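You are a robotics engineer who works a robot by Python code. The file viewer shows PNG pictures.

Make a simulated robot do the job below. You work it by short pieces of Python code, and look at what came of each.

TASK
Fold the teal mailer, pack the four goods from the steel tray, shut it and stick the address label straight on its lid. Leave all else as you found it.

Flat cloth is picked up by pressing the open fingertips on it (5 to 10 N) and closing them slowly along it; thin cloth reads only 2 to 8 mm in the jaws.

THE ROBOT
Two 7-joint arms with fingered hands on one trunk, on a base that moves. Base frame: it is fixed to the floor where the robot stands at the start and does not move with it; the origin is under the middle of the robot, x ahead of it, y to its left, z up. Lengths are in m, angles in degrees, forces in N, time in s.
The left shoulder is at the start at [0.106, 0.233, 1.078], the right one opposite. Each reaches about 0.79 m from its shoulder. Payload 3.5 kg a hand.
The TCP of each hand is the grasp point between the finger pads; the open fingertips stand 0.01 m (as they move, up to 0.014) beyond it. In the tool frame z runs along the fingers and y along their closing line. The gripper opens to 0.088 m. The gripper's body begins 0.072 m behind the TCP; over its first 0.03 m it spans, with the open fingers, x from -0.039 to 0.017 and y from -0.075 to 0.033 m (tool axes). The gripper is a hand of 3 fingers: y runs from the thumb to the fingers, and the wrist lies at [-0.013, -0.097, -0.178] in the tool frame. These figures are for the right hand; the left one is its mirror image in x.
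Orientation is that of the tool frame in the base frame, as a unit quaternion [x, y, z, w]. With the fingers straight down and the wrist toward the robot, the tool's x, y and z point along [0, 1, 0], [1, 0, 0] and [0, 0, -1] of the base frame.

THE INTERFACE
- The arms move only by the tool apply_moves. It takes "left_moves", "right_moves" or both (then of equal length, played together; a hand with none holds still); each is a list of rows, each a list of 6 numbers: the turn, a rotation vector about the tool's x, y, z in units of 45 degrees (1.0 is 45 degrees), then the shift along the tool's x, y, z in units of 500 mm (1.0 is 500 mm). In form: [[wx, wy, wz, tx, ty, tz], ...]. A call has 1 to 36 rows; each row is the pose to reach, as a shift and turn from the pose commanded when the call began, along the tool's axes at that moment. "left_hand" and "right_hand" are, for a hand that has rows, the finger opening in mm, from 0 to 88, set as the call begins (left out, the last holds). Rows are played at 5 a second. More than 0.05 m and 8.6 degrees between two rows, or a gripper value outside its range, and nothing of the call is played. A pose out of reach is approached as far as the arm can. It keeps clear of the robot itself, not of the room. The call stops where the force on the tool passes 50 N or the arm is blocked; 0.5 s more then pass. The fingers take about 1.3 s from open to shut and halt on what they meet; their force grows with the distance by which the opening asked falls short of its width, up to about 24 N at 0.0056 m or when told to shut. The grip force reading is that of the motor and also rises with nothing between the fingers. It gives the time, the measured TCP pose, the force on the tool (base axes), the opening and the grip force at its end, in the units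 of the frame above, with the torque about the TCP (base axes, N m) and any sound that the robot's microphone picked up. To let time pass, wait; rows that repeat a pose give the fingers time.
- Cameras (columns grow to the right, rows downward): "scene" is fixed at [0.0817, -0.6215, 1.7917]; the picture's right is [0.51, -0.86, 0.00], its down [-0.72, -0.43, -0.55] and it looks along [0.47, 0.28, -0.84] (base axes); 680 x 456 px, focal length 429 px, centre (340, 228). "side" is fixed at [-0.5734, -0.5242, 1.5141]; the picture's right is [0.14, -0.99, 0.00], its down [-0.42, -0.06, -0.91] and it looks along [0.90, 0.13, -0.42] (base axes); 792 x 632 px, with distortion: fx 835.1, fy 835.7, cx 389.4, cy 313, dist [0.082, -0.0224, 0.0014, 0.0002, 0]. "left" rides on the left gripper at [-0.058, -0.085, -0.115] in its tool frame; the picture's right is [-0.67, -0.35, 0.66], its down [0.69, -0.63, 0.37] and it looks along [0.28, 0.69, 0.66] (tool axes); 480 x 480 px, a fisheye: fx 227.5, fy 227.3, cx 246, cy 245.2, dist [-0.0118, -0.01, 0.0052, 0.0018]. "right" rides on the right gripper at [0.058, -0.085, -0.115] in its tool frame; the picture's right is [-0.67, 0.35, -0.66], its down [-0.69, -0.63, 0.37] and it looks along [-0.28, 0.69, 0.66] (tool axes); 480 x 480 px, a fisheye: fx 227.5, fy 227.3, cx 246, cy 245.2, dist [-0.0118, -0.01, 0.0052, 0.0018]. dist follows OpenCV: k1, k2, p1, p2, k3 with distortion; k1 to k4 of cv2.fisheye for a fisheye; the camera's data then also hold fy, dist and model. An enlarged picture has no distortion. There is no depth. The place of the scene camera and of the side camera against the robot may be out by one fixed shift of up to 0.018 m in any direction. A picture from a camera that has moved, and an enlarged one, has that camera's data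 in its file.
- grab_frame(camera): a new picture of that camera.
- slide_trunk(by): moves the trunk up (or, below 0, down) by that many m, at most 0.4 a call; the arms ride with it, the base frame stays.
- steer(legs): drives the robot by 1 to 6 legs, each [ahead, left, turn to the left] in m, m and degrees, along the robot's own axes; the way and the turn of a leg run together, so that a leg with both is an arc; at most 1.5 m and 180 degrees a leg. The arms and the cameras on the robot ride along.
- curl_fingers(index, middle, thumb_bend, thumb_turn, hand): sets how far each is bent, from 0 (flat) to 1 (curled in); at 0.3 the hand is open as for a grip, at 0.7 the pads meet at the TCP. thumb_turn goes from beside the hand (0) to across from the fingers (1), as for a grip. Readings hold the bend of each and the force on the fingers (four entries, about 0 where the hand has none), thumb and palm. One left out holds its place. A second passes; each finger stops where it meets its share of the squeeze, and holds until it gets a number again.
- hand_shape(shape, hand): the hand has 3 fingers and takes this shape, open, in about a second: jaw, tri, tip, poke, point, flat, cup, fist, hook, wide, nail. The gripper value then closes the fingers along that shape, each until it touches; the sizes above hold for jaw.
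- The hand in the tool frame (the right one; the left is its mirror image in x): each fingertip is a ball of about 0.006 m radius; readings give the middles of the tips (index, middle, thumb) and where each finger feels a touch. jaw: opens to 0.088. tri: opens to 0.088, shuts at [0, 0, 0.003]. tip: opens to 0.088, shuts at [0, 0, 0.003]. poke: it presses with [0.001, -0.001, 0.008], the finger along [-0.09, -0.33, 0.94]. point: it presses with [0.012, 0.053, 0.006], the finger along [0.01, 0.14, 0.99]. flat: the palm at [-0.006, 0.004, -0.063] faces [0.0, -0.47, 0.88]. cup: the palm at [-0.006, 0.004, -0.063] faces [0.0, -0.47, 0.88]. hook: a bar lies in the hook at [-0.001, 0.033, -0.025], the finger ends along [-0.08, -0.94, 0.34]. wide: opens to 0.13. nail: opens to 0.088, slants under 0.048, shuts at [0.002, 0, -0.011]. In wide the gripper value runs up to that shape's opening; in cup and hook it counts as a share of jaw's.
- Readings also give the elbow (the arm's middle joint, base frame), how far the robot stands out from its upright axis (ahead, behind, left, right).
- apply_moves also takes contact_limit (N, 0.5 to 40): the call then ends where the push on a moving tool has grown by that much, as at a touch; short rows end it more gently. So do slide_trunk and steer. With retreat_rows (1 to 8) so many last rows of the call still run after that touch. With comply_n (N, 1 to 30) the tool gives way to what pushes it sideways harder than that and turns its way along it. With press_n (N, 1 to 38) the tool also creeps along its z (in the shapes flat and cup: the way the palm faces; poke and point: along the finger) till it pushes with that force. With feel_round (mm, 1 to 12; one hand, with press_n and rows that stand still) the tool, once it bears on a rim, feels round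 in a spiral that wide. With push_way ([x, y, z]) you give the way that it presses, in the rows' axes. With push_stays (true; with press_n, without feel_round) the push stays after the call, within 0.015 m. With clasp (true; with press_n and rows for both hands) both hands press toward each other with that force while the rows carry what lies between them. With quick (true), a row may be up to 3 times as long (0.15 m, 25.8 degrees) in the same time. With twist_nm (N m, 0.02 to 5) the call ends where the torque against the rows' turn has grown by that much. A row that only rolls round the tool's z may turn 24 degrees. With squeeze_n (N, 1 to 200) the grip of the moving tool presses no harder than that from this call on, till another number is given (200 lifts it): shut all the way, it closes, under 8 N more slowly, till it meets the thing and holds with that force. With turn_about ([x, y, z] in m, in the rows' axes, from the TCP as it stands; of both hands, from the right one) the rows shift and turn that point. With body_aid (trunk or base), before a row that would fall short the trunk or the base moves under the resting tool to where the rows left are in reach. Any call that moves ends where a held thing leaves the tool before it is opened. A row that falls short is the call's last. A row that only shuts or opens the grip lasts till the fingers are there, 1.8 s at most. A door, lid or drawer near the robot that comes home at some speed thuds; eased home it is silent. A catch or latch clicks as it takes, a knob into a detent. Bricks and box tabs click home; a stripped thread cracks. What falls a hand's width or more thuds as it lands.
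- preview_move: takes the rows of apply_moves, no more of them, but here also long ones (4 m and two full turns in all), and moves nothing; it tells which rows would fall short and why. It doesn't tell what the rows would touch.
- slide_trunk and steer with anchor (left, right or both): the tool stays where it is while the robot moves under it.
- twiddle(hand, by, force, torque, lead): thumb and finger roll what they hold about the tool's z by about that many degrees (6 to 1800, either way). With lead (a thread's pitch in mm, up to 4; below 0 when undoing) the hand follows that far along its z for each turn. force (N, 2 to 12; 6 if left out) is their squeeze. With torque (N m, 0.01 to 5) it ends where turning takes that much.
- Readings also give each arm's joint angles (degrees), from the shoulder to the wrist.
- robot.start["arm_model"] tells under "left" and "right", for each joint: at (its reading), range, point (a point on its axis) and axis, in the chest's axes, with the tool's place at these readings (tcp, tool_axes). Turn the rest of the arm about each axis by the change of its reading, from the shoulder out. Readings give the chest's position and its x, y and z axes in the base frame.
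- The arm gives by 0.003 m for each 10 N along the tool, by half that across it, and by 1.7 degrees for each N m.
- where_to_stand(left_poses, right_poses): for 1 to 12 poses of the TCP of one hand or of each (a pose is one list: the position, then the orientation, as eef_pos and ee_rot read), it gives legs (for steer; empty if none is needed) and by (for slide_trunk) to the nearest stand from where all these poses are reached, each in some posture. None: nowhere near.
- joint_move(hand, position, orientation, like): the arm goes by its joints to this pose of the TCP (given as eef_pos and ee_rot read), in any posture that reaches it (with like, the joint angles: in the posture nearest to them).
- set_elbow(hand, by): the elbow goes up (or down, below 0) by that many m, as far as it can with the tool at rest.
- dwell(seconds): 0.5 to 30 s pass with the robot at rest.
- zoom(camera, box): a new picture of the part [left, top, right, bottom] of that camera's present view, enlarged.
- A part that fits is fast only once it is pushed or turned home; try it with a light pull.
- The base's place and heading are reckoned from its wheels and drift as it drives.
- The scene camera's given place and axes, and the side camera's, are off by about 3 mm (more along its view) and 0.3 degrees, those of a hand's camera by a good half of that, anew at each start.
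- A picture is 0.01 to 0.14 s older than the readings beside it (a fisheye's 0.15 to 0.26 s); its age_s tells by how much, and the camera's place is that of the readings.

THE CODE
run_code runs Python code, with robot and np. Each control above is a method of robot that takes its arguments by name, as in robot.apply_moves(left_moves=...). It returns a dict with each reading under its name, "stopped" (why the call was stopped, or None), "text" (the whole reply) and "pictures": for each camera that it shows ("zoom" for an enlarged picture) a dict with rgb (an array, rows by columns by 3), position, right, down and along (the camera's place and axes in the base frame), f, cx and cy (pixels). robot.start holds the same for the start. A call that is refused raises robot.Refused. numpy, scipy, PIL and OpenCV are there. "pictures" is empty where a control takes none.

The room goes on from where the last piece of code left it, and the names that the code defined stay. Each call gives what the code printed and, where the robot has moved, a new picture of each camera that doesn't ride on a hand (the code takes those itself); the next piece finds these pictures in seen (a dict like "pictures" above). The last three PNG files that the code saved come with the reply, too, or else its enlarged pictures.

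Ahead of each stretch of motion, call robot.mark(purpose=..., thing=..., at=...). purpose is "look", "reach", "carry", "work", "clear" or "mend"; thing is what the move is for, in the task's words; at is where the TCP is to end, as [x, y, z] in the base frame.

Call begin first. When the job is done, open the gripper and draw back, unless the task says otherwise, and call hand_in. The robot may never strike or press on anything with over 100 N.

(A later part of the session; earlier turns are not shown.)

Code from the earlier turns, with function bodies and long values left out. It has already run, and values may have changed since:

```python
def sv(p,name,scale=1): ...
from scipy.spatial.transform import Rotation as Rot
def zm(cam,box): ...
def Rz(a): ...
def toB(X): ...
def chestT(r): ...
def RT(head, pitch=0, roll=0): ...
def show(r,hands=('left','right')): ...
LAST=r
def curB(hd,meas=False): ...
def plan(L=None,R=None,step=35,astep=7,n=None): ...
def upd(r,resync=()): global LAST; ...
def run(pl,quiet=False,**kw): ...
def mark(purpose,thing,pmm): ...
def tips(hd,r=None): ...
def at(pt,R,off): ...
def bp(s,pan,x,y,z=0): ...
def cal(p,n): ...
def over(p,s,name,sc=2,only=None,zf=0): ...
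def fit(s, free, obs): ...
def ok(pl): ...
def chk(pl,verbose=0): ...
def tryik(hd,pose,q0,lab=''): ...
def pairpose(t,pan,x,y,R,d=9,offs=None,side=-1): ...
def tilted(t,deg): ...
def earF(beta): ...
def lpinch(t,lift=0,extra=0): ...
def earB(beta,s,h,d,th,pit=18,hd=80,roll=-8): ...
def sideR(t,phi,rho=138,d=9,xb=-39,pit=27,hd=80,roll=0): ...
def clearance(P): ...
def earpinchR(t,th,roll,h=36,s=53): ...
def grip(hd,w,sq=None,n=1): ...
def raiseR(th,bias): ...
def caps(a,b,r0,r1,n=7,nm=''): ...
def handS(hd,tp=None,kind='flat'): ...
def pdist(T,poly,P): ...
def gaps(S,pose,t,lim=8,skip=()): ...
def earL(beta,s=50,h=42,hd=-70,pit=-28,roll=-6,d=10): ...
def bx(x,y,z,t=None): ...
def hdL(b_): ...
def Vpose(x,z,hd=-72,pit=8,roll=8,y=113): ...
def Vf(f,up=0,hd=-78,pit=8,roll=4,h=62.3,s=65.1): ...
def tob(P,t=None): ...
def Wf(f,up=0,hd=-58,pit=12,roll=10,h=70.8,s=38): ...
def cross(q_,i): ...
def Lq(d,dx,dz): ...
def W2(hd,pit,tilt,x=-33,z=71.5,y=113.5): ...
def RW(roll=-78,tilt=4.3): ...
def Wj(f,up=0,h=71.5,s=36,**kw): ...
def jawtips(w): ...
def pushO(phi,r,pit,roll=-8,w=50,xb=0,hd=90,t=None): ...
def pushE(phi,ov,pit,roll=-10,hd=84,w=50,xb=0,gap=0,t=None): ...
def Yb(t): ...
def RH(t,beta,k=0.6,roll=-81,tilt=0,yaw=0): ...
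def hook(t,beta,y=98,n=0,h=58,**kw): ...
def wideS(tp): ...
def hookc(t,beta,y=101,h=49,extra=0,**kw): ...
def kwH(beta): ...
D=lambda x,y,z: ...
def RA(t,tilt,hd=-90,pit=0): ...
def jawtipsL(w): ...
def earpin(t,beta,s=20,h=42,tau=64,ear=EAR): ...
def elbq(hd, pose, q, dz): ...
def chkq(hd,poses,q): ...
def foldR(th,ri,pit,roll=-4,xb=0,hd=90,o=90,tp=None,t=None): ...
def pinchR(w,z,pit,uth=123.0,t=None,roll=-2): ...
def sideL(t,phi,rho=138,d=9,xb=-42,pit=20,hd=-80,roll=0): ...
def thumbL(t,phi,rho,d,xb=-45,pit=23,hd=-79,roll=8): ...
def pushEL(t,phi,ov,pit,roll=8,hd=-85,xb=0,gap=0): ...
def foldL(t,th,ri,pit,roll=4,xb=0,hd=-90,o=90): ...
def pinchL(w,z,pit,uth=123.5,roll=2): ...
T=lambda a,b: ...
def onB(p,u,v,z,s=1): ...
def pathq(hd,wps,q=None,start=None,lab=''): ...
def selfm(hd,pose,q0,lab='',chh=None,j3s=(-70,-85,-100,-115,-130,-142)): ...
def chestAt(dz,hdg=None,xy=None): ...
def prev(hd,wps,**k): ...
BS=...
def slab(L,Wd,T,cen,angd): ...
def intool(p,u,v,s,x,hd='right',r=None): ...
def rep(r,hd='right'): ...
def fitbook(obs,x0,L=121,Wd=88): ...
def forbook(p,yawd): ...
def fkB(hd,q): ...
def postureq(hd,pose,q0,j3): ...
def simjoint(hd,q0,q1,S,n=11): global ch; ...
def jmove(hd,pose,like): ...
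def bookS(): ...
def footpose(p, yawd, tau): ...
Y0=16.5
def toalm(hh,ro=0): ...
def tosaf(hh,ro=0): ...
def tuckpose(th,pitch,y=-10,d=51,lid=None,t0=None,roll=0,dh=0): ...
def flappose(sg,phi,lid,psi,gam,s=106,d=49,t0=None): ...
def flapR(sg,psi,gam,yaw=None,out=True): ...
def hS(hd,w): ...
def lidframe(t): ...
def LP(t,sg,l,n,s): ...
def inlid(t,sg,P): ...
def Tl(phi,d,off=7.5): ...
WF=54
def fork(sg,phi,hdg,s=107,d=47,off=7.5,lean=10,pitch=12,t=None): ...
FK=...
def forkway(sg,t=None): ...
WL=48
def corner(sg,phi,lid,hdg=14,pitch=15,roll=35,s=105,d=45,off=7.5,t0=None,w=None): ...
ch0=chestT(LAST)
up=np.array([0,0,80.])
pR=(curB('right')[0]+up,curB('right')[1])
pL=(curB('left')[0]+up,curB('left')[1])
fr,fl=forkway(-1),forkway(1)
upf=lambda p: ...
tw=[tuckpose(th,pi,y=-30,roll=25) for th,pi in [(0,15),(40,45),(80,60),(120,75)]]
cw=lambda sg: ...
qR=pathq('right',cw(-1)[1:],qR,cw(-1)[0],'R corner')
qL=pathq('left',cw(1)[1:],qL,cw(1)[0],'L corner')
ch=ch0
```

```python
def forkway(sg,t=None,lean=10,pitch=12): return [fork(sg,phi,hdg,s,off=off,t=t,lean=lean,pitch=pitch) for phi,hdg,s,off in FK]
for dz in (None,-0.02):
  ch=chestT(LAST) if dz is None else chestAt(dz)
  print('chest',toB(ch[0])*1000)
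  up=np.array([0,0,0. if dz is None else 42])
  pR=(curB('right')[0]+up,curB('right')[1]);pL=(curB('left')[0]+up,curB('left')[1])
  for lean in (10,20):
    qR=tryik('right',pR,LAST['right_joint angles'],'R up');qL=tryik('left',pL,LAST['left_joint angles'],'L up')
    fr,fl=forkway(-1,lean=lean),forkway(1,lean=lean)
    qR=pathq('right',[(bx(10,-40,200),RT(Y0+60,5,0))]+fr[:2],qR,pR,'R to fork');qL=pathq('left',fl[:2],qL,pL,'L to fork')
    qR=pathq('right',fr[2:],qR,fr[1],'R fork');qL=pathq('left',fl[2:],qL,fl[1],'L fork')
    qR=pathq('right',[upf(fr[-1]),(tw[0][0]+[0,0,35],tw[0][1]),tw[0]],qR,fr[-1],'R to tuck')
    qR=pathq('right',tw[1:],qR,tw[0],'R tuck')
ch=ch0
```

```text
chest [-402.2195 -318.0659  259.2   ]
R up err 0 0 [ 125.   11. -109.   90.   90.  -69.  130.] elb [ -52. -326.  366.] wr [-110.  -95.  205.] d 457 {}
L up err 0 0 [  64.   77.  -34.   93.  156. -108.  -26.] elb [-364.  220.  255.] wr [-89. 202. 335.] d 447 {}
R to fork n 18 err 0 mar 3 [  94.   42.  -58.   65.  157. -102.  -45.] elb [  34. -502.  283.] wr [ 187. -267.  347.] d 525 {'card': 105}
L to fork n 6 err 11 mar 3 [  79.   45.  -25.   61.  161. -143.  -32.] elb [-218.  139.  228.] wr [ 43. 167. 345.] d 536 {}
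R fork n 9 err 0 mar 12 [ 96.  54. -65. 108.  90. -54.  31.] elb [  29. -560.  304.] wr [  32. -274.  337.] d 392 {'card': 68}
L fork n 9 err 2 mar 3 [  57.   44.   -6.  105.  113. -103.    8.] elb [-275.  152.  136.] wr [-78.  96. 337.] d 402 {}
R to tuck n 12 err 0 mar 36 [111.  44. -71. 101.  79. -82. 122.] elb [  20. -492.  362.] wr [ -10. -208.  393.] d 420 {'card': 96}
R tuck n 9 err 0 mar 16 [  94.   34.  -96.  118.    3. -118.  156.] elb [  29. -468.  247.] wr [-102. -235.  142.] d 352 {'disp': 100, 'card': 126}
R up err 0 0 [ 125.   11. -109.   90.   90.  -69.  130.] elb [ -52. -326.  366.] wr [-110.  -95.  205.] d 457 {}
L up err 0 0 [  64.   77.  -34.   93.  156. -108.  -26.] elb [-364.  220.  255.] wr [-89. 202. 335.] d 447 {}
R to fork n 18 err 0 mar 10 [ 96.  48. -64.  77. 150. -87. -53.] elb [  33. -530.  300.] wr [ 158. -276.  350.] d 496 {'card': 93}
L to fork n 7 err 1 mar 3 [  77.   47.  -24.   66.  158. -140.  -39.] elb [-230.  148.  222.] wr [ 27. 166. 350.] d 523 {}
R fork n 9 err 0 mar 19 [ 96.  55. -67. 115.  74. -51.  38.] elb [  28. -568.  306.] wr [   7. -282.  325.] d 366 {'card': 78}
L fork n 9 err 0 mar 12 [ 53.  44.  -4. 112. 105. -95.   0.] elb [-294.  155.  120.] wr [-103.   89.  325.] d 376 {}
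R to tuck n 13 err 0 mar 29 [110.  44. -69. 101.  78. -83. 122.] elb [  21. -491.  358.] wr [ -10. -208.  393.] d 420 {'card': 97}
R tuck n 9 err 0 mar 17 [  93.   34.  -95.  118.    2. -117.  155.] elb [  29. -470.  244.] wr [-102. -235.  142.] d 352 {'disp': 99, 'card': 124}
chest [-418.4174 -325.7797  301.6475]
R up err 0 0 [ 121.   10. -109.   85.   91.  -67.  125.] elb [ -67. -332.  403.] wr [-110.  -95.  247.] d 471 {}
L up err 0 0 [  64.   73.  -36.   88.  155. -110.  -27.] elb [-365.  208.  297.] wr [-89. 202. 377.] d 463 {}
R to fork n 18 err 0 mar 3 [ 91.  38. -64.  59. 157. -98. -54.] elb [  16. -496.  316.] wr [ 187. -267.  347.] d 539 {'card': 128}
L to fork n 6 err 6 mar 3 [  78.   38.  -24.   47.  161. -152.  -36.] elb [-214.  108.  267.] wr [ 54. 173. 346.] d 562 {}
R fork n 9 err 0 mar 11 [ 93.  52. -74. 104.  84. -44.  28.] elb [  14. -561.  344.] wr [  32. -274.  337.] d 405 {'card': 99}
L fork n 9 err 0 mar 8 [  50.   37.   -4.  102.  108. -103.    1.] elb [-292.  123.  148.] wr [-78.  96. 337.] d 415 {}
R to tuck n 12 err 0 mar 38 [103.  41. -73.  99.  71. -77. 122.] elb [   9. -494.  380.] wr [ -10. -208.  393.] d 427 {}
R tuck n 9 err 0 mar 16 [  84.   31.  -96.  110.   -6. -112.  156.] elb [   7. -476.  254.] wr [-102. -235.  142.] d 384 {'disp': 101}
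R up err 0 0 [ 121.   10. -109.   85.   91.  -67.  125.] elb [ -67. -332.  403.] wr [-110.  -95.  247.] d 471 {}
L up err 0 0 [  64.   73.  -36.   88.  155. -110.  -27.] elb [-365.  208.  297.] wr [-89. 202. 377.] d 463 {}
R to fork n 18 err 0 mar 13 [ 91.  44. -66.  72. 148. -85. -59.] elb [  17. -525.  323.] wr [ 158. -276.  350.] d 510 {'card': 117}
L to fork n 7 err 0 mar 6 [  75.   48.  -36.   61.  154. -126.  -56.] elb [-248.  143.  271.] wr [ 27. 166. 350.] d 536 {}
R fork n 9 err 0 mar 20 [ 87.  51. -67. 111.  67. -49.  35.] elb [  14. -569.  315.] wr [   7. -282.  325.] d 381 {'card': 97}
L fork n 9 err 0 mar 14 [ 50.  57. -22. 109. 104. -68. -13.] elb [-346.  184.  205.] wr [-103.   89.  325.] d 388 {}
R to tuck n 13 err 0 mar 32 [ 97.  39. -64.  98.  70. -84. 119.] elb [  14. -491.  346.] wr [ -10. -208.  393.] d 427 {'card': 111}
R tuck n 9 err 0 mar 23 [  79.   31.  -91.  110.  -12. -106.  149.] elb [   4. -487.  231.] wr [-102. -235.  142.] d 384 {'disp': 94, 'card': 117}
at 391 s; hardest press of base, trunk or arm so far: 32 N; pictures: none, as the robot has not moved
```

```python
FK=[(0,122,146,14),(0,122,109,15),(0,112,109,11),(15,102,109,10),(30,91,109,9),(45,80,108,8),(60,71,107,7.5),(75,67,107,7.5),(90,67,107,7.5),(110,67,107,7.5)]
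fr,fl=forkway(-1,lean=16),forkway(1,lean=16)
for (phi,hdg,s,off),ps in zip(FK,fr):
    print(phi,hdg,tob(ps[0]).round(),'mid',inlid(BS,-1,ps[0]+ps[1]@jawtips(WF)[1]),gaps(hS('right',WF),ps,dict(BS,dR=phi,dL=phi),7))
ch=chestAt(-0.02)
selfm('right',fr[0],[91,44,-66,72,148,-85,-59],'prefork',j3s=(-70,-90,-110,-125))
for q0 in ([110,50,-100,80,170,-50,-75],[110,50,-100,80,-10,50,105],[120,50,-120,80,0,50,0]):
    q=tryik('right',fr[0],q0,'start');q=pathq('right',fr[1:],q,fr[0],'   fork')
ch=ch0
```

```text
0 122 [  94. -126.  218.] mid [-12.9  15.7 147.6] {}
0 122 [  91. -126.  181.] mid [-12.9  14.7 110.6] {'dR:thumb': 4}
0 112 [  91. -123.  183.] mid [-16.7   8.7 114.7] {'lid:middleT': 1, 'lid:middle': 3, 'dR:thumbT': 3, 'dR:thumb': -1}
15 102 [  83. -123.  186.] mid [-17.5  11.8 119. ] {'lid:middleT': 4, 'lid:middle': 6, 'dR:thumbT': 2, 'dR:thumb': -2}
30 91 [  76. -119.  189.] mid [-20.   13.3 123.8] {'lid:middleT': 6, 'dR:thumbT': 1, 'dR:thumb': -2}
45 80 [  70. -113.  191.] mid [-23.6  13.8 127.5] {'lid:middleT': 6, 'dR:thumbT': 0, 'dR:thumb': -2}
60 71 [  65. -106.  192.] mid [-28.6  14.4 130.2] {'lid:middleT': 7, 'dR:thumbT': 0, 'dR:thumb': -1}
75 67 [ 60. -96. 193.] mid [-37.   17.2 131.7] {'dR:thumbT': 0, 'dR:thumb': 1}
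90 67 [ 57. -84. 194.] mid [-48.9  20.7 131.7] {'dR:thumbT': 0, 'dR:thumb': 2}
110 67 [ 57. -67. 194.] mid [-65.4  20.4 131.7] {'dR:thumbT': 0, 'dR:thumb': 3}
prefork
   err 0 [ 97.  42. -70.  63. 159. -92. -58.] elb [  14. -507.  353.] wr [ 175. -271.  388.] {}
   err 1 [100.  43. -75.  64. 161. -89. -60.] elb [  13. -509.  362.] wr [ 172. -271.  388.] {}
   err 2 [100.  44. -76.  66. 161. -87. -61.] elb [  13. -512.  367.] wr [ 169. -271.  388.] {}
   err 3 [101.  44. -78.  67. 161. -85. -61.] elb [  12. -514.  371.] wr [ 166. -272.  388.] {}
start err 0 0 [ 99.  42. -73.  63. 161. -91. -59.] elb [  14. -507.  359.] wr [ 175. -271.  388.] d 530 {}
   fork n 10 err 0 mar 6 [102.  54. -86. 108.  71. -34.  37.] elb [   8. -561.  381.] wr [  18. -279.  331.] d 391 {'card': 118}
start err 0 0 [ 115.   42. -107.   63.  -38.   80.   56.] elb [  -4. -492.  426.] wr [ 175. -271.  388.] d 531 {}
   fork n 10 err 0 mar 21 [ 133.   45. -126.  108.   -2.  -10.  120.] elb [ -42. -504.  499.] wr [  18. -279.  331.] d 393 {}
start err 0 0 [ 128.   35. -135.   63.   -9.   80.   40.] elb [ -31. -455.  468.] wr [ 175. -271.  388.] d 532 {}
   fork n 10 err 0 mar 12 [ 126.   49. -117.  108.   38.  -13.   76.] elb [ -25. -524.  474.] wr [  18. -279.  331.] d 393 {}
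at 391 s; hardest press of base, trunk or arm so far: 32 N; pictures: none, as the robot has not moved
```

```python
p,R=curB('right');mark('clear','saffron box',p+[0,0,40])
grip('right',64,n=2)
r=robot.slide_trunk(by=0.04);upd(r,('left','right'));show(r);ch=chestT(LAST);print(toB(ch[0])*1000)
pr=robot.grab_frame(camera='right')['pictures']['right'];sv(pr,'a.png',2)
```

```text
t 392.8 right w 64.6 [0.0, 0.1, 0.0, 0.0, 0.0, 0.1] None
t 393.9 stopped: None
  left B mm [-72.5 105.7 192.8] F [-0.9  0.7  0.2] w 28.9 g 0.0 elb [-367.  210.  295.] q [  63.   74.  -36.   89.  155. -109.  -27.]
  right B mm [-24.6 -43.6  65.1] F [ 0.7  0.6 -0.6] w 64.6 g 0.0 elb [ -38. -349.  357.] q [109.  13. -97.  87.  85. -82. 126.]
   hardest press of base, trunk or arm so far: 32 N | stops so far: 1
[-417.5538 -322.6373  301.2   ]
at 394 s; hardest press of base, trunk or arm so far: 32 N; pictures: scene, side, a.png
```

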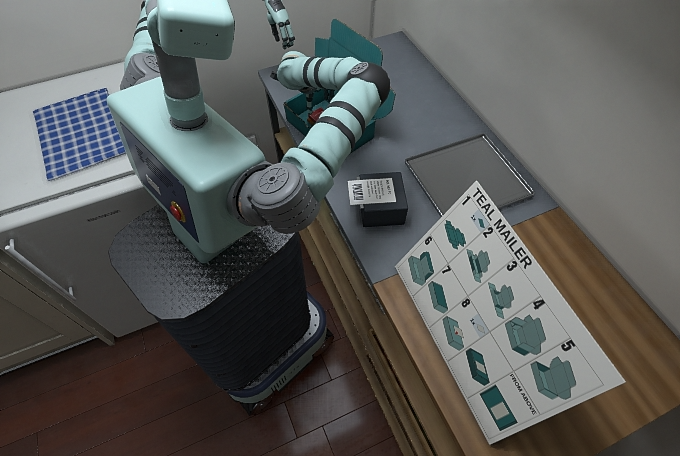

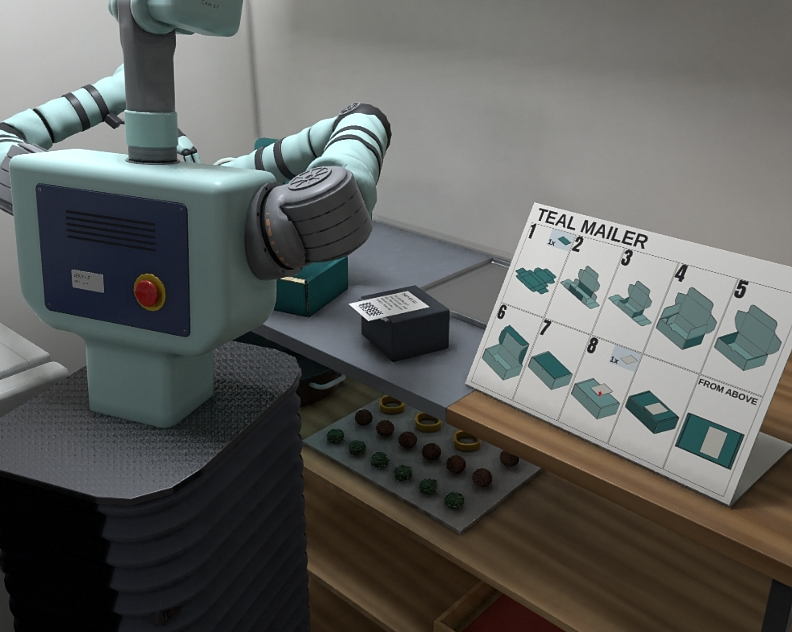

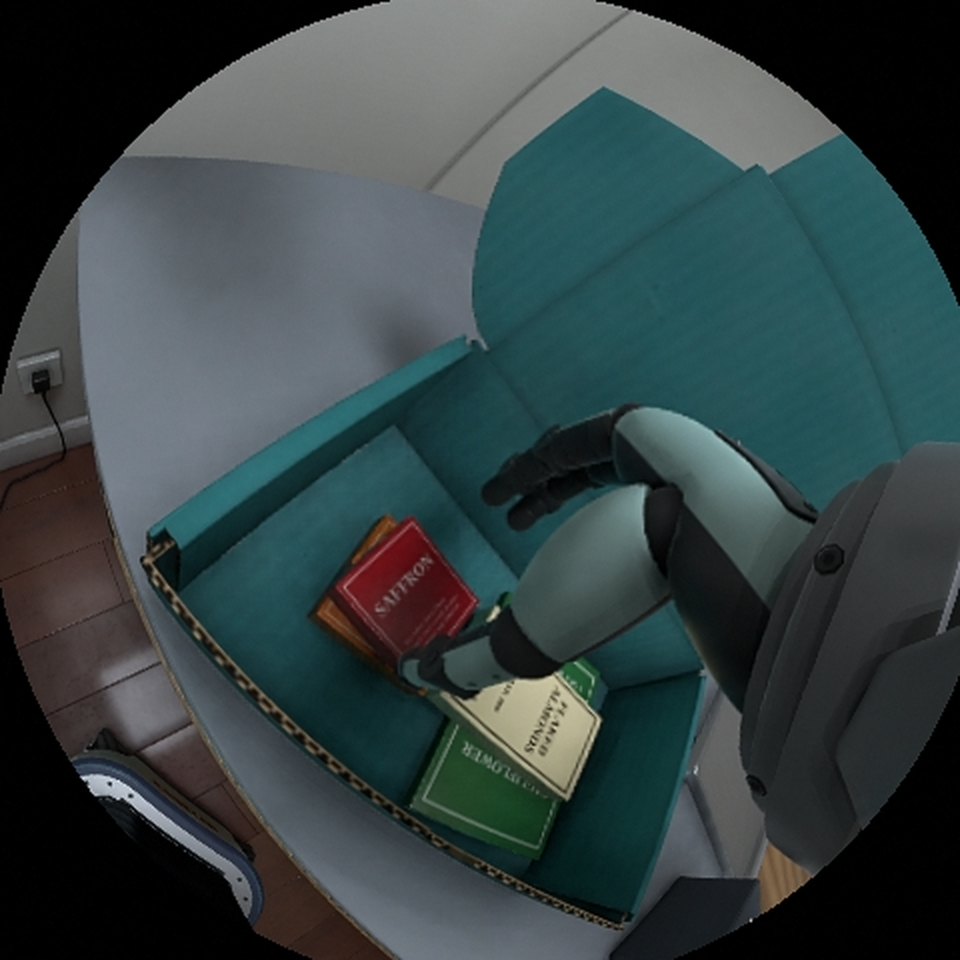

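```python
FK=[(0,121,146,14),(0,121,109,15),(0,111,109,11),(15,99,109,10),(30,87,109,9),(45,76,108,8),(60,67,107,7.5),(75,63,107,7.5),(90,63,107,7.5),(110,63,107,7.5)]
fr,fl=forkway(-1,lean=16),forkway(1,lean=16)
wR=[(bx(0,25,125),RT(Y0+18,2,0)),(bx(20,-75,200),RT(Y0+70,8,0)),(fr[0][0]+D(-35,-8,6),fork(-1,0,108,lean=14)[1]),fr[0]]
wL=[(fl[0][0]+D(-35,22,6),fork(1,0,112,lean=12)[1]),fl[0]]
pl=plan(L=wL,R=wR,step=30,astep=7.5)
print(chk(pl,4))
for hd in pl:
    S=hS(hd,WF)
    for i,ps in enumerate(pl[hd]):
        g=gaps(S,ps,BS,12)
        if g: print(hd,i,tob(ps[0]).round(),g)
qR=pathq('right',wR);qR=pathq('right',fr[1:],qR,fr[0]);qL=pathq('left',wL);qL=pathq('left',fl[1:2],qL,fl[0]);qL=pathq('left',fl[2:],qL,fl[1])
q1=postureq('right',fr[0],[115,42,-107,63,-38,80,56],-110);print(q1.round())
simjoint('right',LAST['right_joint angles'],q1,hS('right',WF))
```

```text
0 [-66. 103. 195.] [  65.   71.  -36.   86.  155. -111.  -28.] [-355.  208.  291.]
   4 [-42.  92. 206.] [  69.   66.  -36.   80.  158. -115.  -33.] [-327.  198.  288.]
   8 [-18.  80. 216.] [  73.   61.  -37.   73.  161. -120.  -38.] [-298.  184.  288.]
   12 [  8.  70. 223.] [  73.   48.  -22.   64.  161. -140.  -31.] [-253.  150.  264.]
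   16 [ 41.  61. 218.] [  80.   41.  -25.   52.  160. -147.  -38.] [-220.  121.  281.]
left n 17 err 0.0 margin 3 (5, 11) maxstep 9 end q [  80.   41.  -25.   52.  160. -147.  -38.] elb [-220.  121.  281.] {}
   0 [-23. -52.  92.] [111.  18. -95.  92.  84. -81. 122.] [ -29. -369.  373.]
   4 [ -3. -97. 154.] [108.  38. -88. 106.  79. -64.  89.] [   4. -468.  391.]
   8 [  23. -147.  195.] [ 99.  52. -77. 106. 102. -50.  29.] [  11. -554.  372.]
   12 [  60. -180.  215.] [ 89.  53. -62.  94. 131. -65. -21.] [  14. -573.  333.]
   16 [ 112. -180.  218.] [ 92.  41. -58.  65. 151. -97. -51.] [  18. -506.  327.]
right n 17 err 0.0 margin 13 (5, 16) maxstep 17 end q [ 92.  41. -58.  65. 151. -97. -51.] elb [  18. -506.  327.] {'card': 102}
False
left 16 [ 94. 125. 218.] {'lid:middleT': 7, 'lid:middle': 11, 't:middleT': 7, 't:middle': 10}
right 16 [  94. -125.  218.] {'lid:middleT': 7, 'lid:middle': 11, 't:middleT': 7, 't:middle': 10}
 n 17 err 0 mar 12 [ 92.  41. -58.  65. 152. -97. -51.] elb [  18. -506.  327.] wr [ 174. -272.  387.] d 527 {'card': 102}
 n 11 err 0 mar 16 [ 82.  49. -61. 110.  71. -55.  36.] elb [  15. -564.  294.] wr [  11. -278.  329.] d 385 {'card': 88}
 n 6 err 0 mar 3 [  80.   43.  -28.   52.  160. -144.  -40.] elb [-222.  124.  286.] wr [ 42. 172. 387.] d 553 {}
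 n 2 err 0 mar 7 [  75.   41.  -25.   55.  155. -141.  -43.] elb [-229.  125.  257.] wr [ 39. 171. 351.] d 547 {}
 n 10 err 0 mar 15 [ 47.  41.  -7. 108. 101. -91.  -2.] elb [-313.  141.  146.] wr [-97.  89. 329.] d 392 {}
[ 117.   43. -110.   65.  -34.   78.   56.]
   [-29. -44.  66.] low 55 {} {}
   [  1. -11.  90.] low 77 {} {'b:indexT': 19, 'b:middleT': 16, 'b:middle': 19, 'lid:indexT': 11, 'lid:index': 1, 'lid:middleT': 6, 'lid:middle': -3, 'dL:index': 16}
   [ 27.  14. 121.] low 103 {} {'lid:indexT': -1, 'lid:index': -8, 'lid:middleT': 6, 'lid:middle': -9, 'lid:palm': 5, 't:palm': 18, 'dL:indexT': -1, 'dL:index': 0, 'dL:middleT': 13, 'dL:middle': 13}
   [ 46.  29. 153.] low 131 {} {'lid:indexT': 15, 'lid:index': -9, 'lid:middle': -2, 'lid:thumbT': 17, 'lid:thumb': 18, 'lid:palm': -8, 't:index': -6, 't:middle': -2, 't:palm': -9, 'dL:indexT': 12, 'dL:index': -2, 'dL:middle': 14, 'dL:palm': 18}
   [ 58.  32. 182.] low 157 {} {'lid:indexT': 19, 'lid:index': 10, 'lid:middle': 19, 'lid:thumbT': 1, 'lid:thumb': 3, 'lid:palm': 15, 't:index': -9, 't:middle': 2, 't:palm': -15, 't:flange': 14, 'dL:indexT': 15, 'dL:index': 14}
   [ 66.  24. 204.] low 178 {} {'lid:indexT': 12, 'lid:index': 13, 'lid:thumbT': -6, 'lid:thumb': -7, 't:indexT': 13, 't:index': -8, 't:middle': -1, 't:thumb': 3, 't:palm': -14, 't:flange': -1, 't:wrist': 20, 'dL:indexT': 14, 'dL:index': 17}
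   [ 71.   4. 217.] low 191 {} {'lid:indexT': 11, 'lid:index': 16, 'lid:thumbT': 0, 'lid:thumb': -8, 't:indexT': 0, 't:index': -8, 't:middleT': 13, 't:middle': -6, 't:thumbT': 11, 't:thumb': -7, 't:palm': -9, 't:flange': -9, 't:wrist': 15}
   [ 78. -28. 222.] low 198 {} {'lid:indexT': 10, 'lid:index': 16, 'lid:middleT': 17, 'lid:thumbT': 3, 'lid:thumb': -2, 't:indexT': -5, 't:index': -3, 't:middleT': 3, 't:middle': -8, 't:thumbT': 7, 't:thumb': -9, 't:palm': -1, 't:flange': -7}
   [ 87. -70. 221.] low 201 {} {'lid:indexT': 8, 'lid:index': 13, 'lid:middleT': 10, 'lid:middle': 15, 'lid:thumbT': 6, 'lid:thumb': 2, 't:indexT': 4, 't:index': 6, 't:middleT': -6, 't:middle': -6, 't:thumbT': 7, 't:thumb': -10, 't:palm': 3, 't:flange': 12}
   [  99. -121.  218.] low 203 {} {'lid:indexT': 11, 'lid:index': 15, 'lid:middleT': 4, 'lid:middle': 9, 'lid:thumbT': 7, 'lid:thumb': 5, 't:indexT': 11, 't:index': 13, 't:middleT': 0, 't:middle': 2, 't:thumbT': 8, 't:thumb': 0, 't:palm': 5, 'dR:thumbT': 12, 'dR:thumb': 10}
   [ 112. -180.  218.] low 207 {} {'lid:indexT': 18, 'lid:middleT': 7, 'lid:middle': 11, 't:indexT': 18, 't:middleT': 7, 't:middle': 10, 'dR:indexT': 19, 'dR:middleT': 15, 'dR:middle': 20, 'dR:thumbT': 19}
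at 394 s; hardest press of base, trunk or arm so far: 32 N; pictures: none, as the robot has not moved
```

```python
FK[0]=(0,120,140,14)
fr,fl=forkway(-1,lean=17),forkway(1,lean=17)
wR=[(bx(0,25,125),RT(Y0+18,2,0)),(bx(20,-75,200),RT(Y0+70,8,0)),(fr[0][0]+D(-35,-8,8),fork(-1,0,108,lean=14)[1]),fr[0]]
wL=[(fl[0][0]+D(-35,22,8),fork(1,0,110,lean=15)[1]),fl[0]]
pl=plan(L=wL,R=wR,step=30,astep=7.5)
chk(pl)
for hd in pl:
    S=hS(hd,WF)
    for i,ps in enumerate(pl[hd]):
        g=gaps(S,ps,BS,9)
        if g: print(hd,i,tob(ps[0]).round(),g)
assert ok(pl)
mark('reach','dust flaps of the mailer',fr[0][0])
r=run(pl,left_hand=WF,right_hand=WF)
pr=robot.grab_frame(camera='right')['pictures']['right'];pl_=robot.grab_frame(camera='left')['pictures']['left']
only=['f','b','lid','t','dL','dR','sL','sR']
over(pr,BS,'a.png',2,only=only);over(pl_,BS,'b.png',2,only=only)
zc=cal(zm('scene',[270,10,420,170]),'scene');over(zc,BS,'c.png',1.6,only=only)
for hd,sg in(('right',-1),('left',1)): print(hd,[inlid(BS,sg,x) for x in tips(hd)])
```

```text
left n 17 err 0.0 margin 4 (5, 16) maxstep 4 end q [  82.   48.  -39.   55.  160. -131.  -51.] elb [-235.  138.  296.] {}
right n 17 err 0.0 margin 15 (5, 16) maxstep 17 end q [ 91.  42. -58.  67. 149. -94. -51.] elb [  18. -512.  323.] {'card': 101}
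left 16 [ 94. 125. 212.] {'lid:middleT': 6, 'lid:middle': 9, 't:middleT': 7, 't:middle': 9}
right 16 [  94. -125.  212.] {'lid:middleT': 6, 'lid:middle': 9, 't:middleT': 7, 't:middle': 9}
  ! left off by 3.4 mm 0.4 deg
t 398.5 stopped: None
  left B mm [ 37.4  61.  213.2] F [ 0.5 -0.5 -0.3] w 53.3 g 0.1 elb [-244.  143.  295.] q [  80.   50.  -38.   58.  161. -130.  -50.]
  right B mm [ 110.4 -180.8  213. ] F [ 0.  -0.4  0.1] w 54.6 g 0.0 elb [  21. -519.  330.] q [ 91.  43. -60.  69. 150. -92. -51.]
   left joints allow a turn about the tool's z of: [0.0, -190.0] | right joints allow a turn about the tool's z of: [210.0, -40.0] | hardest press of base, trunk or arm so far: 32 N | stops so far: 1
right [array([ -5.6,  26.1, 139.3]), array([-12.7,  15.4, 144.4]), array([ 48.1, -12.6, 141.5])]
left [array([ -4.8,  27.8, 139.3]), array([-12.4,  15.6, 144.7]), array([ 48.2, -10.9, 140.7])]
at 399 s; hardest press of base, trunk or arm so far: 32 N; pictures: scene, side, a.png, b.png, c.png
```

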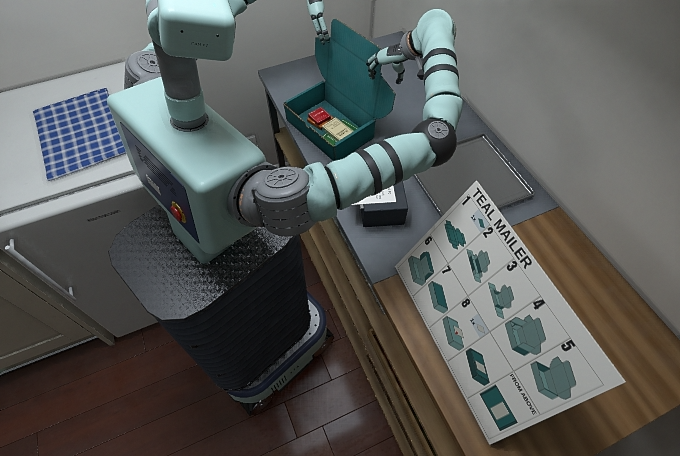

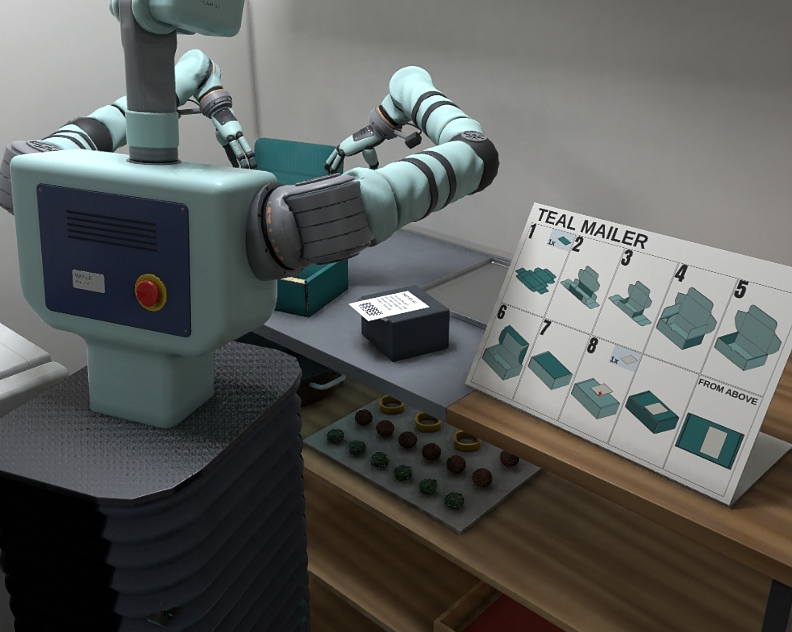

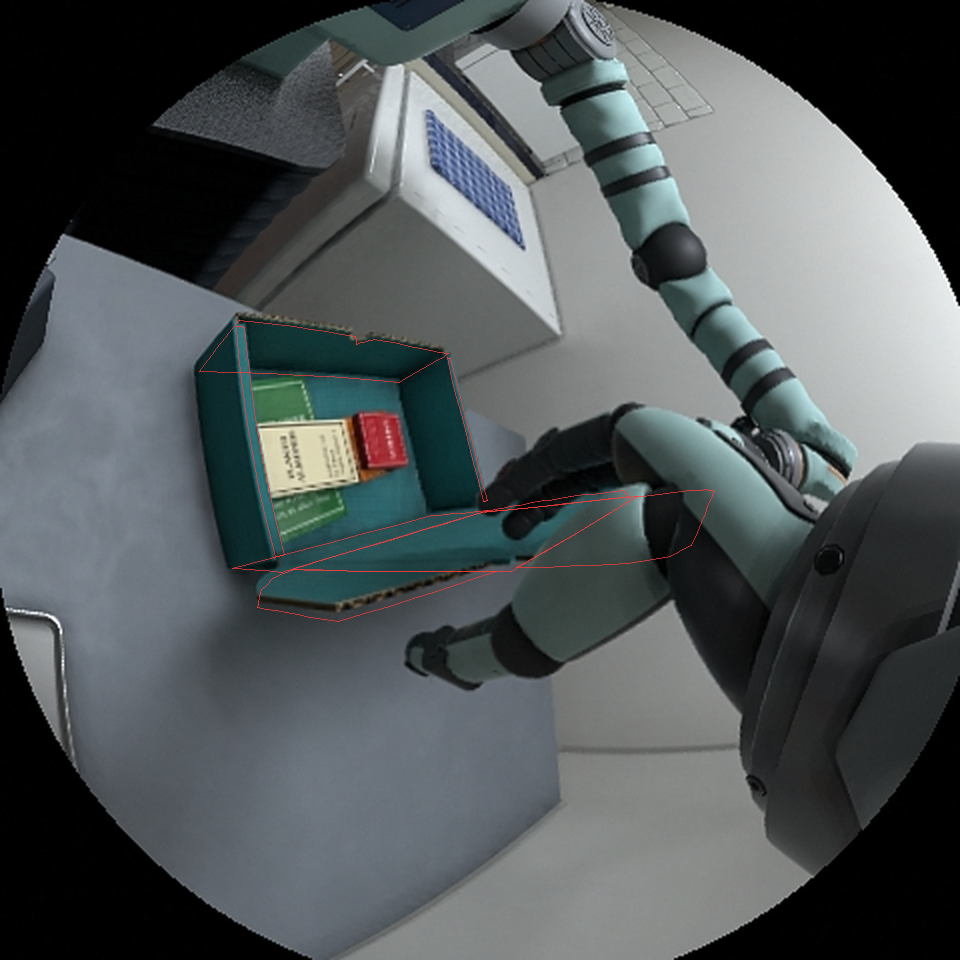

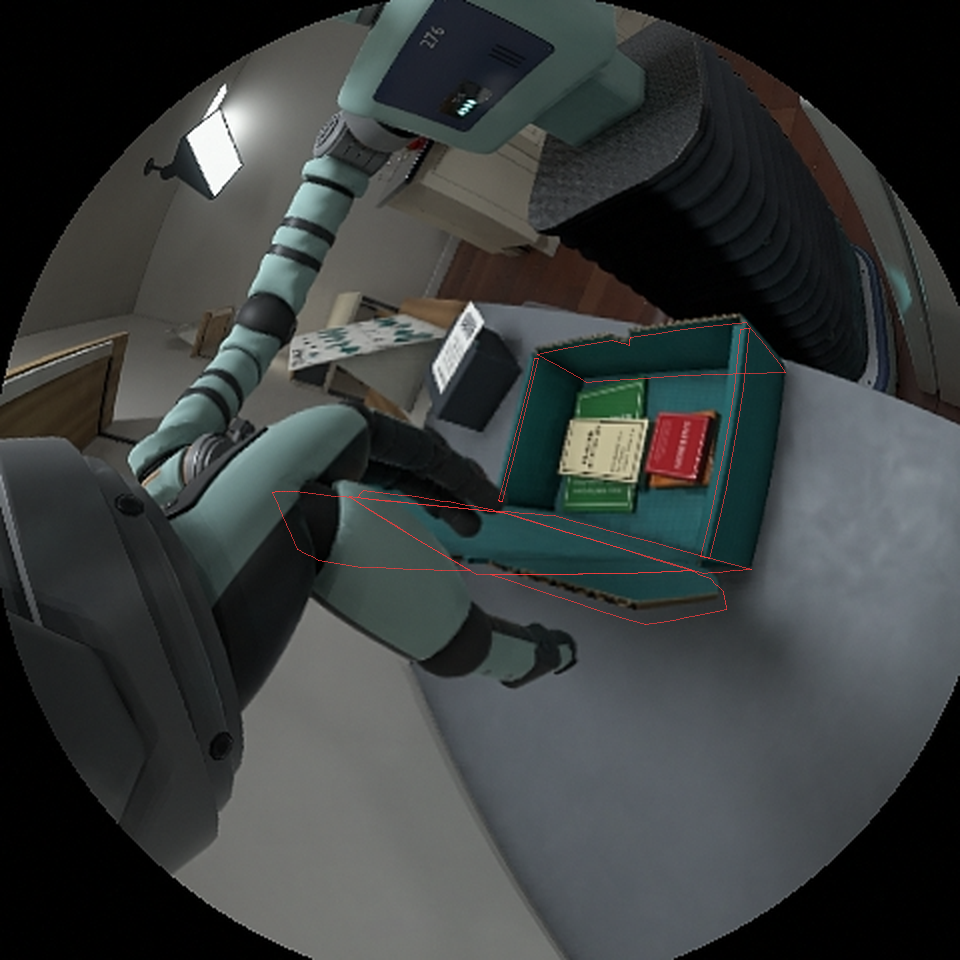

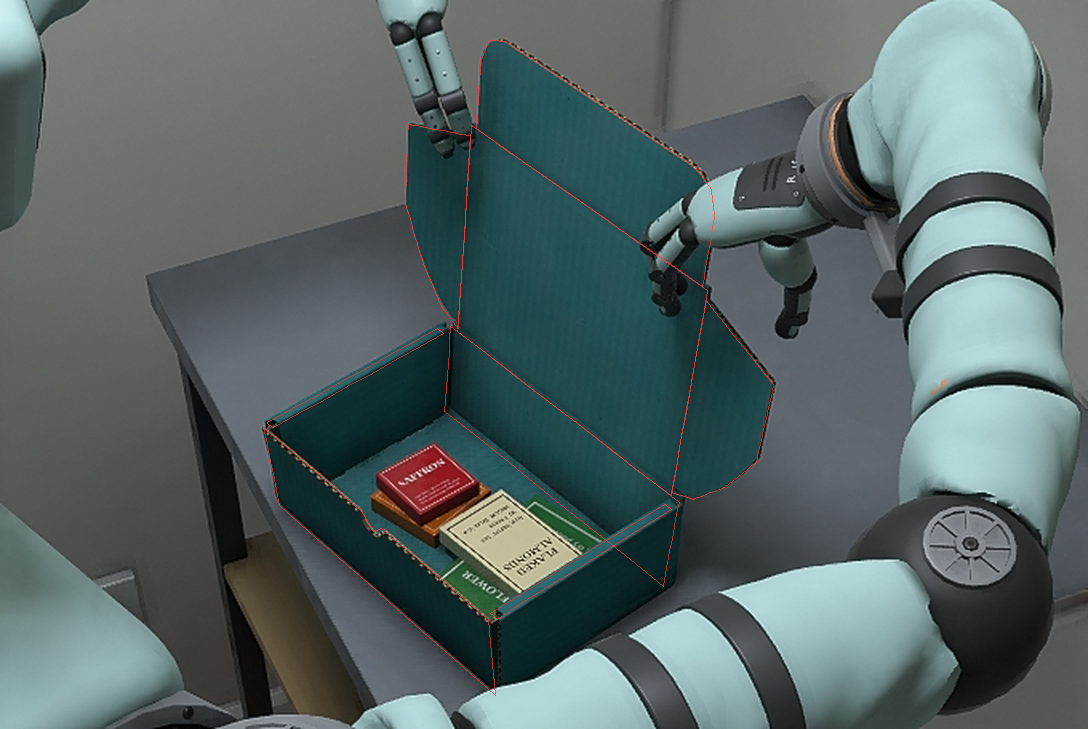

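```python
obs=[(pr,2,'dR',261,-166,-1.5,338,607),(pr,2,'dR',207,-166,-1.5,259,598),(pl_,2,'dL',261,166,-1.5,637,606),(pl_,2,'dL',207,166,-1.5,718,597),
(pr,2,'f',-144.5,-113,-1.5,237,316),(pl_,2,'f',-144.5,113,-1.5,746,317),(pr,2,'f',-144.5,113,-1.5,450,353),(pl_,2,'f',-144.5,-113,-1.5,536,352)]
B1=fit(dict(BS),['x','y','yaw','lid'],obs)
B2=fit(dict(BS,dL=0,dR=0),['x','y','yaw','z','lid'],obs)
over(pr,B1,'a.png',2,only=only,zf=-1.5);over(pl_,B1,'b.png',2,only=only,zf=-1.5)
for hd,sg in(('right',-1),('left',1)): print(hd,[inlid(B1,sg,x) for x in tips(hd)])
```

```text
{'x': -14.8, 'y': -88.0, 'yaw': 16.4, 'lid': 3.4} res [2.3 3.  3.2 4.  0.4 1.7 2.9 1.1]
{'x': -14.1, 'y': -87.8, 'yaw': 16.4, 'z': 2.7, 'lid': 4.0} res [1.2 1.9 1.5 3.  1.7 2.3 1.8 1.2]
right [array([ -7.1,  18. , 140.5]), array([-14.2,   7. , 145.1]), array([ 46.6, -20.9, 140.8])]
left [array([ -3.3,  20. , 140.5]), array([-10.9,   7.6, 145.3]), array([ 49.7, -18.6, 140.1])]
at 399 s; hardest press of base, trunk or arm so far: 32 N; pictures: a.png, b.png
```

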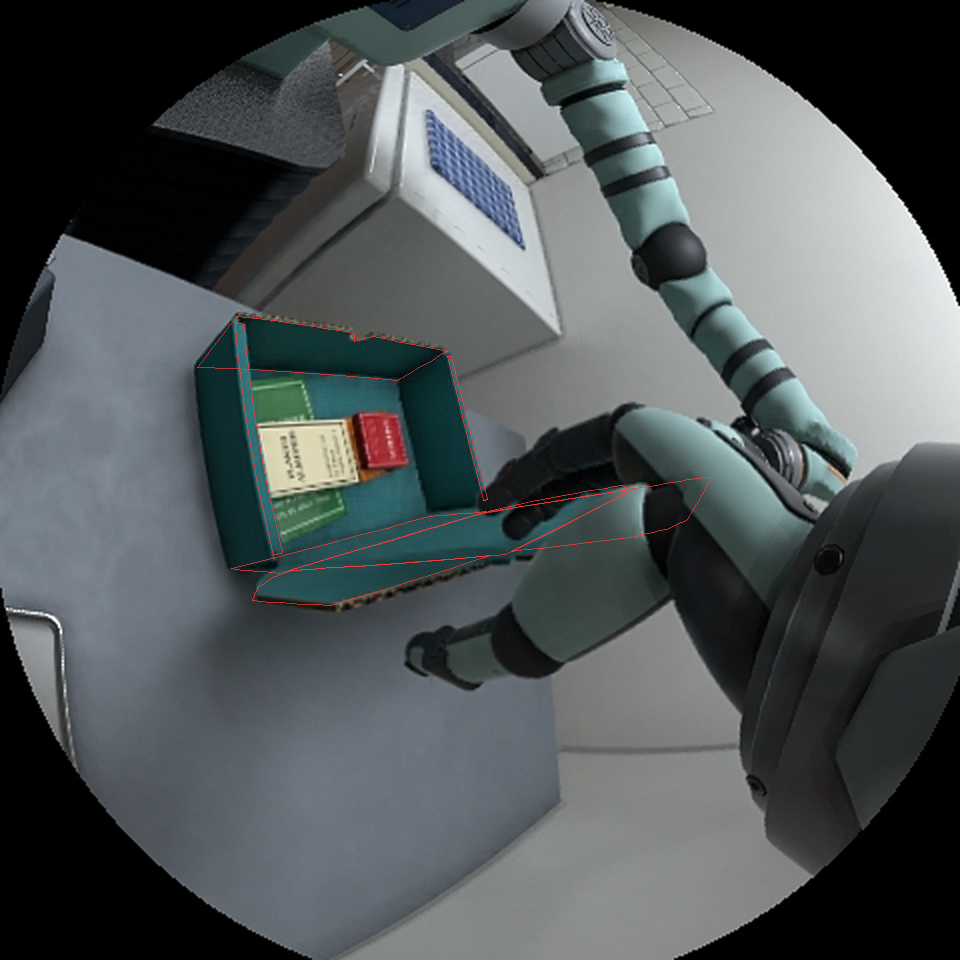

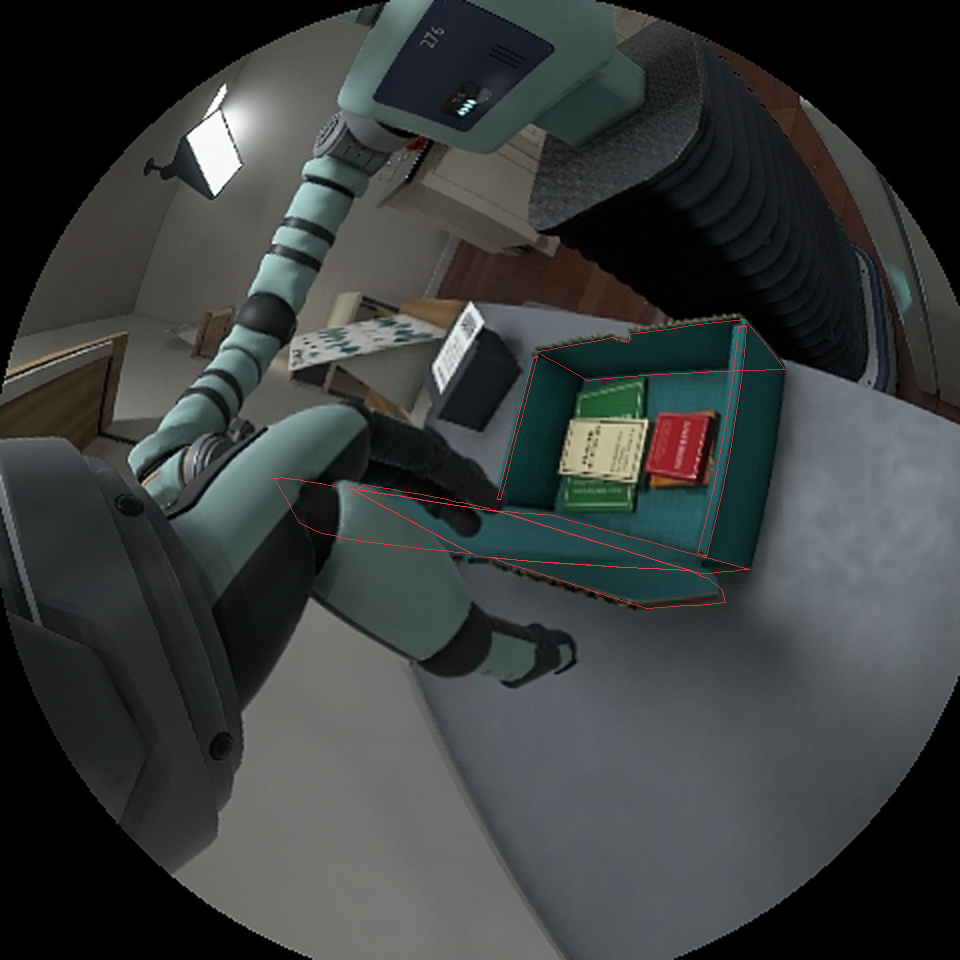

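```python
BS.update(x=-14.8,y=-88.0,yaw=16.4,lid=2.5)
def forkway(sg,FK,t=None,lean=17,pitch=12,d=45): return [fork(sg,phi,hdg,s,d=d,off=off,t=t,lean=lean,pitch=pitch) for phi,hdg,s,off in FK]
FK1=[(0,117,108,14),(0,109,107,11),(15,98,107,10),(30,87,107,9),(45,76,107,8)]
fr,fl=forkway(-1,FK1),forkway(1,FK1)
for (phi,hdg,s,off),ps in zip(FK1,fr):
    print(phi,hdg,tob(ps[0]).round(),'mid',inlid(BS,-1,ps[0]+ps[1]@jawtips(WF)[1]),gaps(hS('right',WF),ps,dict(BS,dR=phi,dL=phi),7))
pl=plan(L=fl,R=fr,step=10,astep=5.5)
chk(pl);assert ok(pl)
mark('work','dust flaps of the mailer',fr[-1][0])
r=run(pl,contact_limit=7);rep(r,'right');rep(r,'left')
pr=robot.grab_frame(camera='right')['pictures']['right'];pl_=robot.grab_frame(camera='left')['pictures']['left']
t=dict(BS,dL=45,dR=45)
over(pr,t,'a.png',2,only=only,zf=-1.5);over(pl_,t,'b.png',2,only=only,zf=-1.5)
zc=cal(zm('scene',[270,10,420,170]),'scene');over(zc,t,'c.png',1.6,only=only)
```

```text
0 117 [  88. -122.  181.] mid [-17.1  10.7 112. ] {'lid:middleT': 3, 'lid:middle': 6, 'dR:thumbT': 6, 'dR:thumb': 2}
0 109 [  89. -121.  182.] mid [-19.4   5.5 114.3] {'lid:middleT': -2, 'lid:middle': 0, 't:middle': 7, 'dR:thumbT': 4, 'dR:thumb': -2}
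15 98 [  82. -120.  184.] mid [-19.6   6.8 118.9] {'lid:middleT': -1, 'lid:middle': 1, 'dR:thumbT': 2, 'dR:thumb': -2}
30 87 [  75. -117.  187.] mid [-21.    7.9 123.5] {'lid:middleT': 0, 'lid:middle': 2, 't:middle': 5, 'dR:thumbT': 2, 'dR:thumb': -2}
45 76 [  69. -112.  190.] mid [-23.5   8.1 127.9] {'lid:middleT': 1, 'lid:middle': 1, 't:middle': 3, 'dR:thumbT': 0, 'dR:thumb': -2}
left n 11 err 0.0 margin 6 (5, 0) maxstep 6 end q [ 53.  60. -23.  96. 124. -78. -30.] elb [-341.  191.  224.] {}
right n 11 err 0.0 margin 16 (5, 0) maxstep 12 end q [ 84.  58. -65. 106.  95. -44.   1.] elb [  10. -602.  317.] {'card': 91}
  ! left off by 4.4 mm 0.5 deg
t 401.8 stopped: None
  left B mm [ 16.   39.  191.9] F [-0.5 -0.1  0. ] w 55.0 g 0.1 elb [-346.  191.  227.] q [ 53.  61. -22.  97. 125. -78. -30.]
  right B mm [  81.3 -176.9  189.4] F [ 0.8 -1.3 -0.3] w 52.1 g 0.0 elb [   7. -608.  337.] q [ 89.  60. -71. 107.  96. -40.   0.]
   left joints allow a turn about the tool's z of: [220.0, -130.0] | right joints allow a turn about the tool's z of: [0.0, -240.0] | hardest press of base, trunk or arm so far: 32 N | stops so far: 1
t 401.8 None tips [[4.7, 32.8, 3.0], [-8.8, 31.5, 3.5], [0.4, -34.2, 1.9]] touch [None, [-13.0, 31.1, 10.0], [3.9, -34.1, -9.9]] [0.1, 2.2, 0.0, 0.1, 2.3, 0.0] F [ 0.8 -1.3 -0.3]
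t 401.8 None tips [[-5.1, 33.0, 3.0], [9.5, 32.1, 4.0], [0.5, -34.3, 3.0]] touch [None, [13.0, 32.6, 11.4], [-4.1, -34.1, -9.1]] [0.0, 2.6, 0.1, 0.0, 2.4, 0.0] F [-0.5 -0.1  0. ]
at 402 s; hardest press of base, trunk or arm so far: 32 N; pictures: scene, side, a.png, b.png, c.png
```

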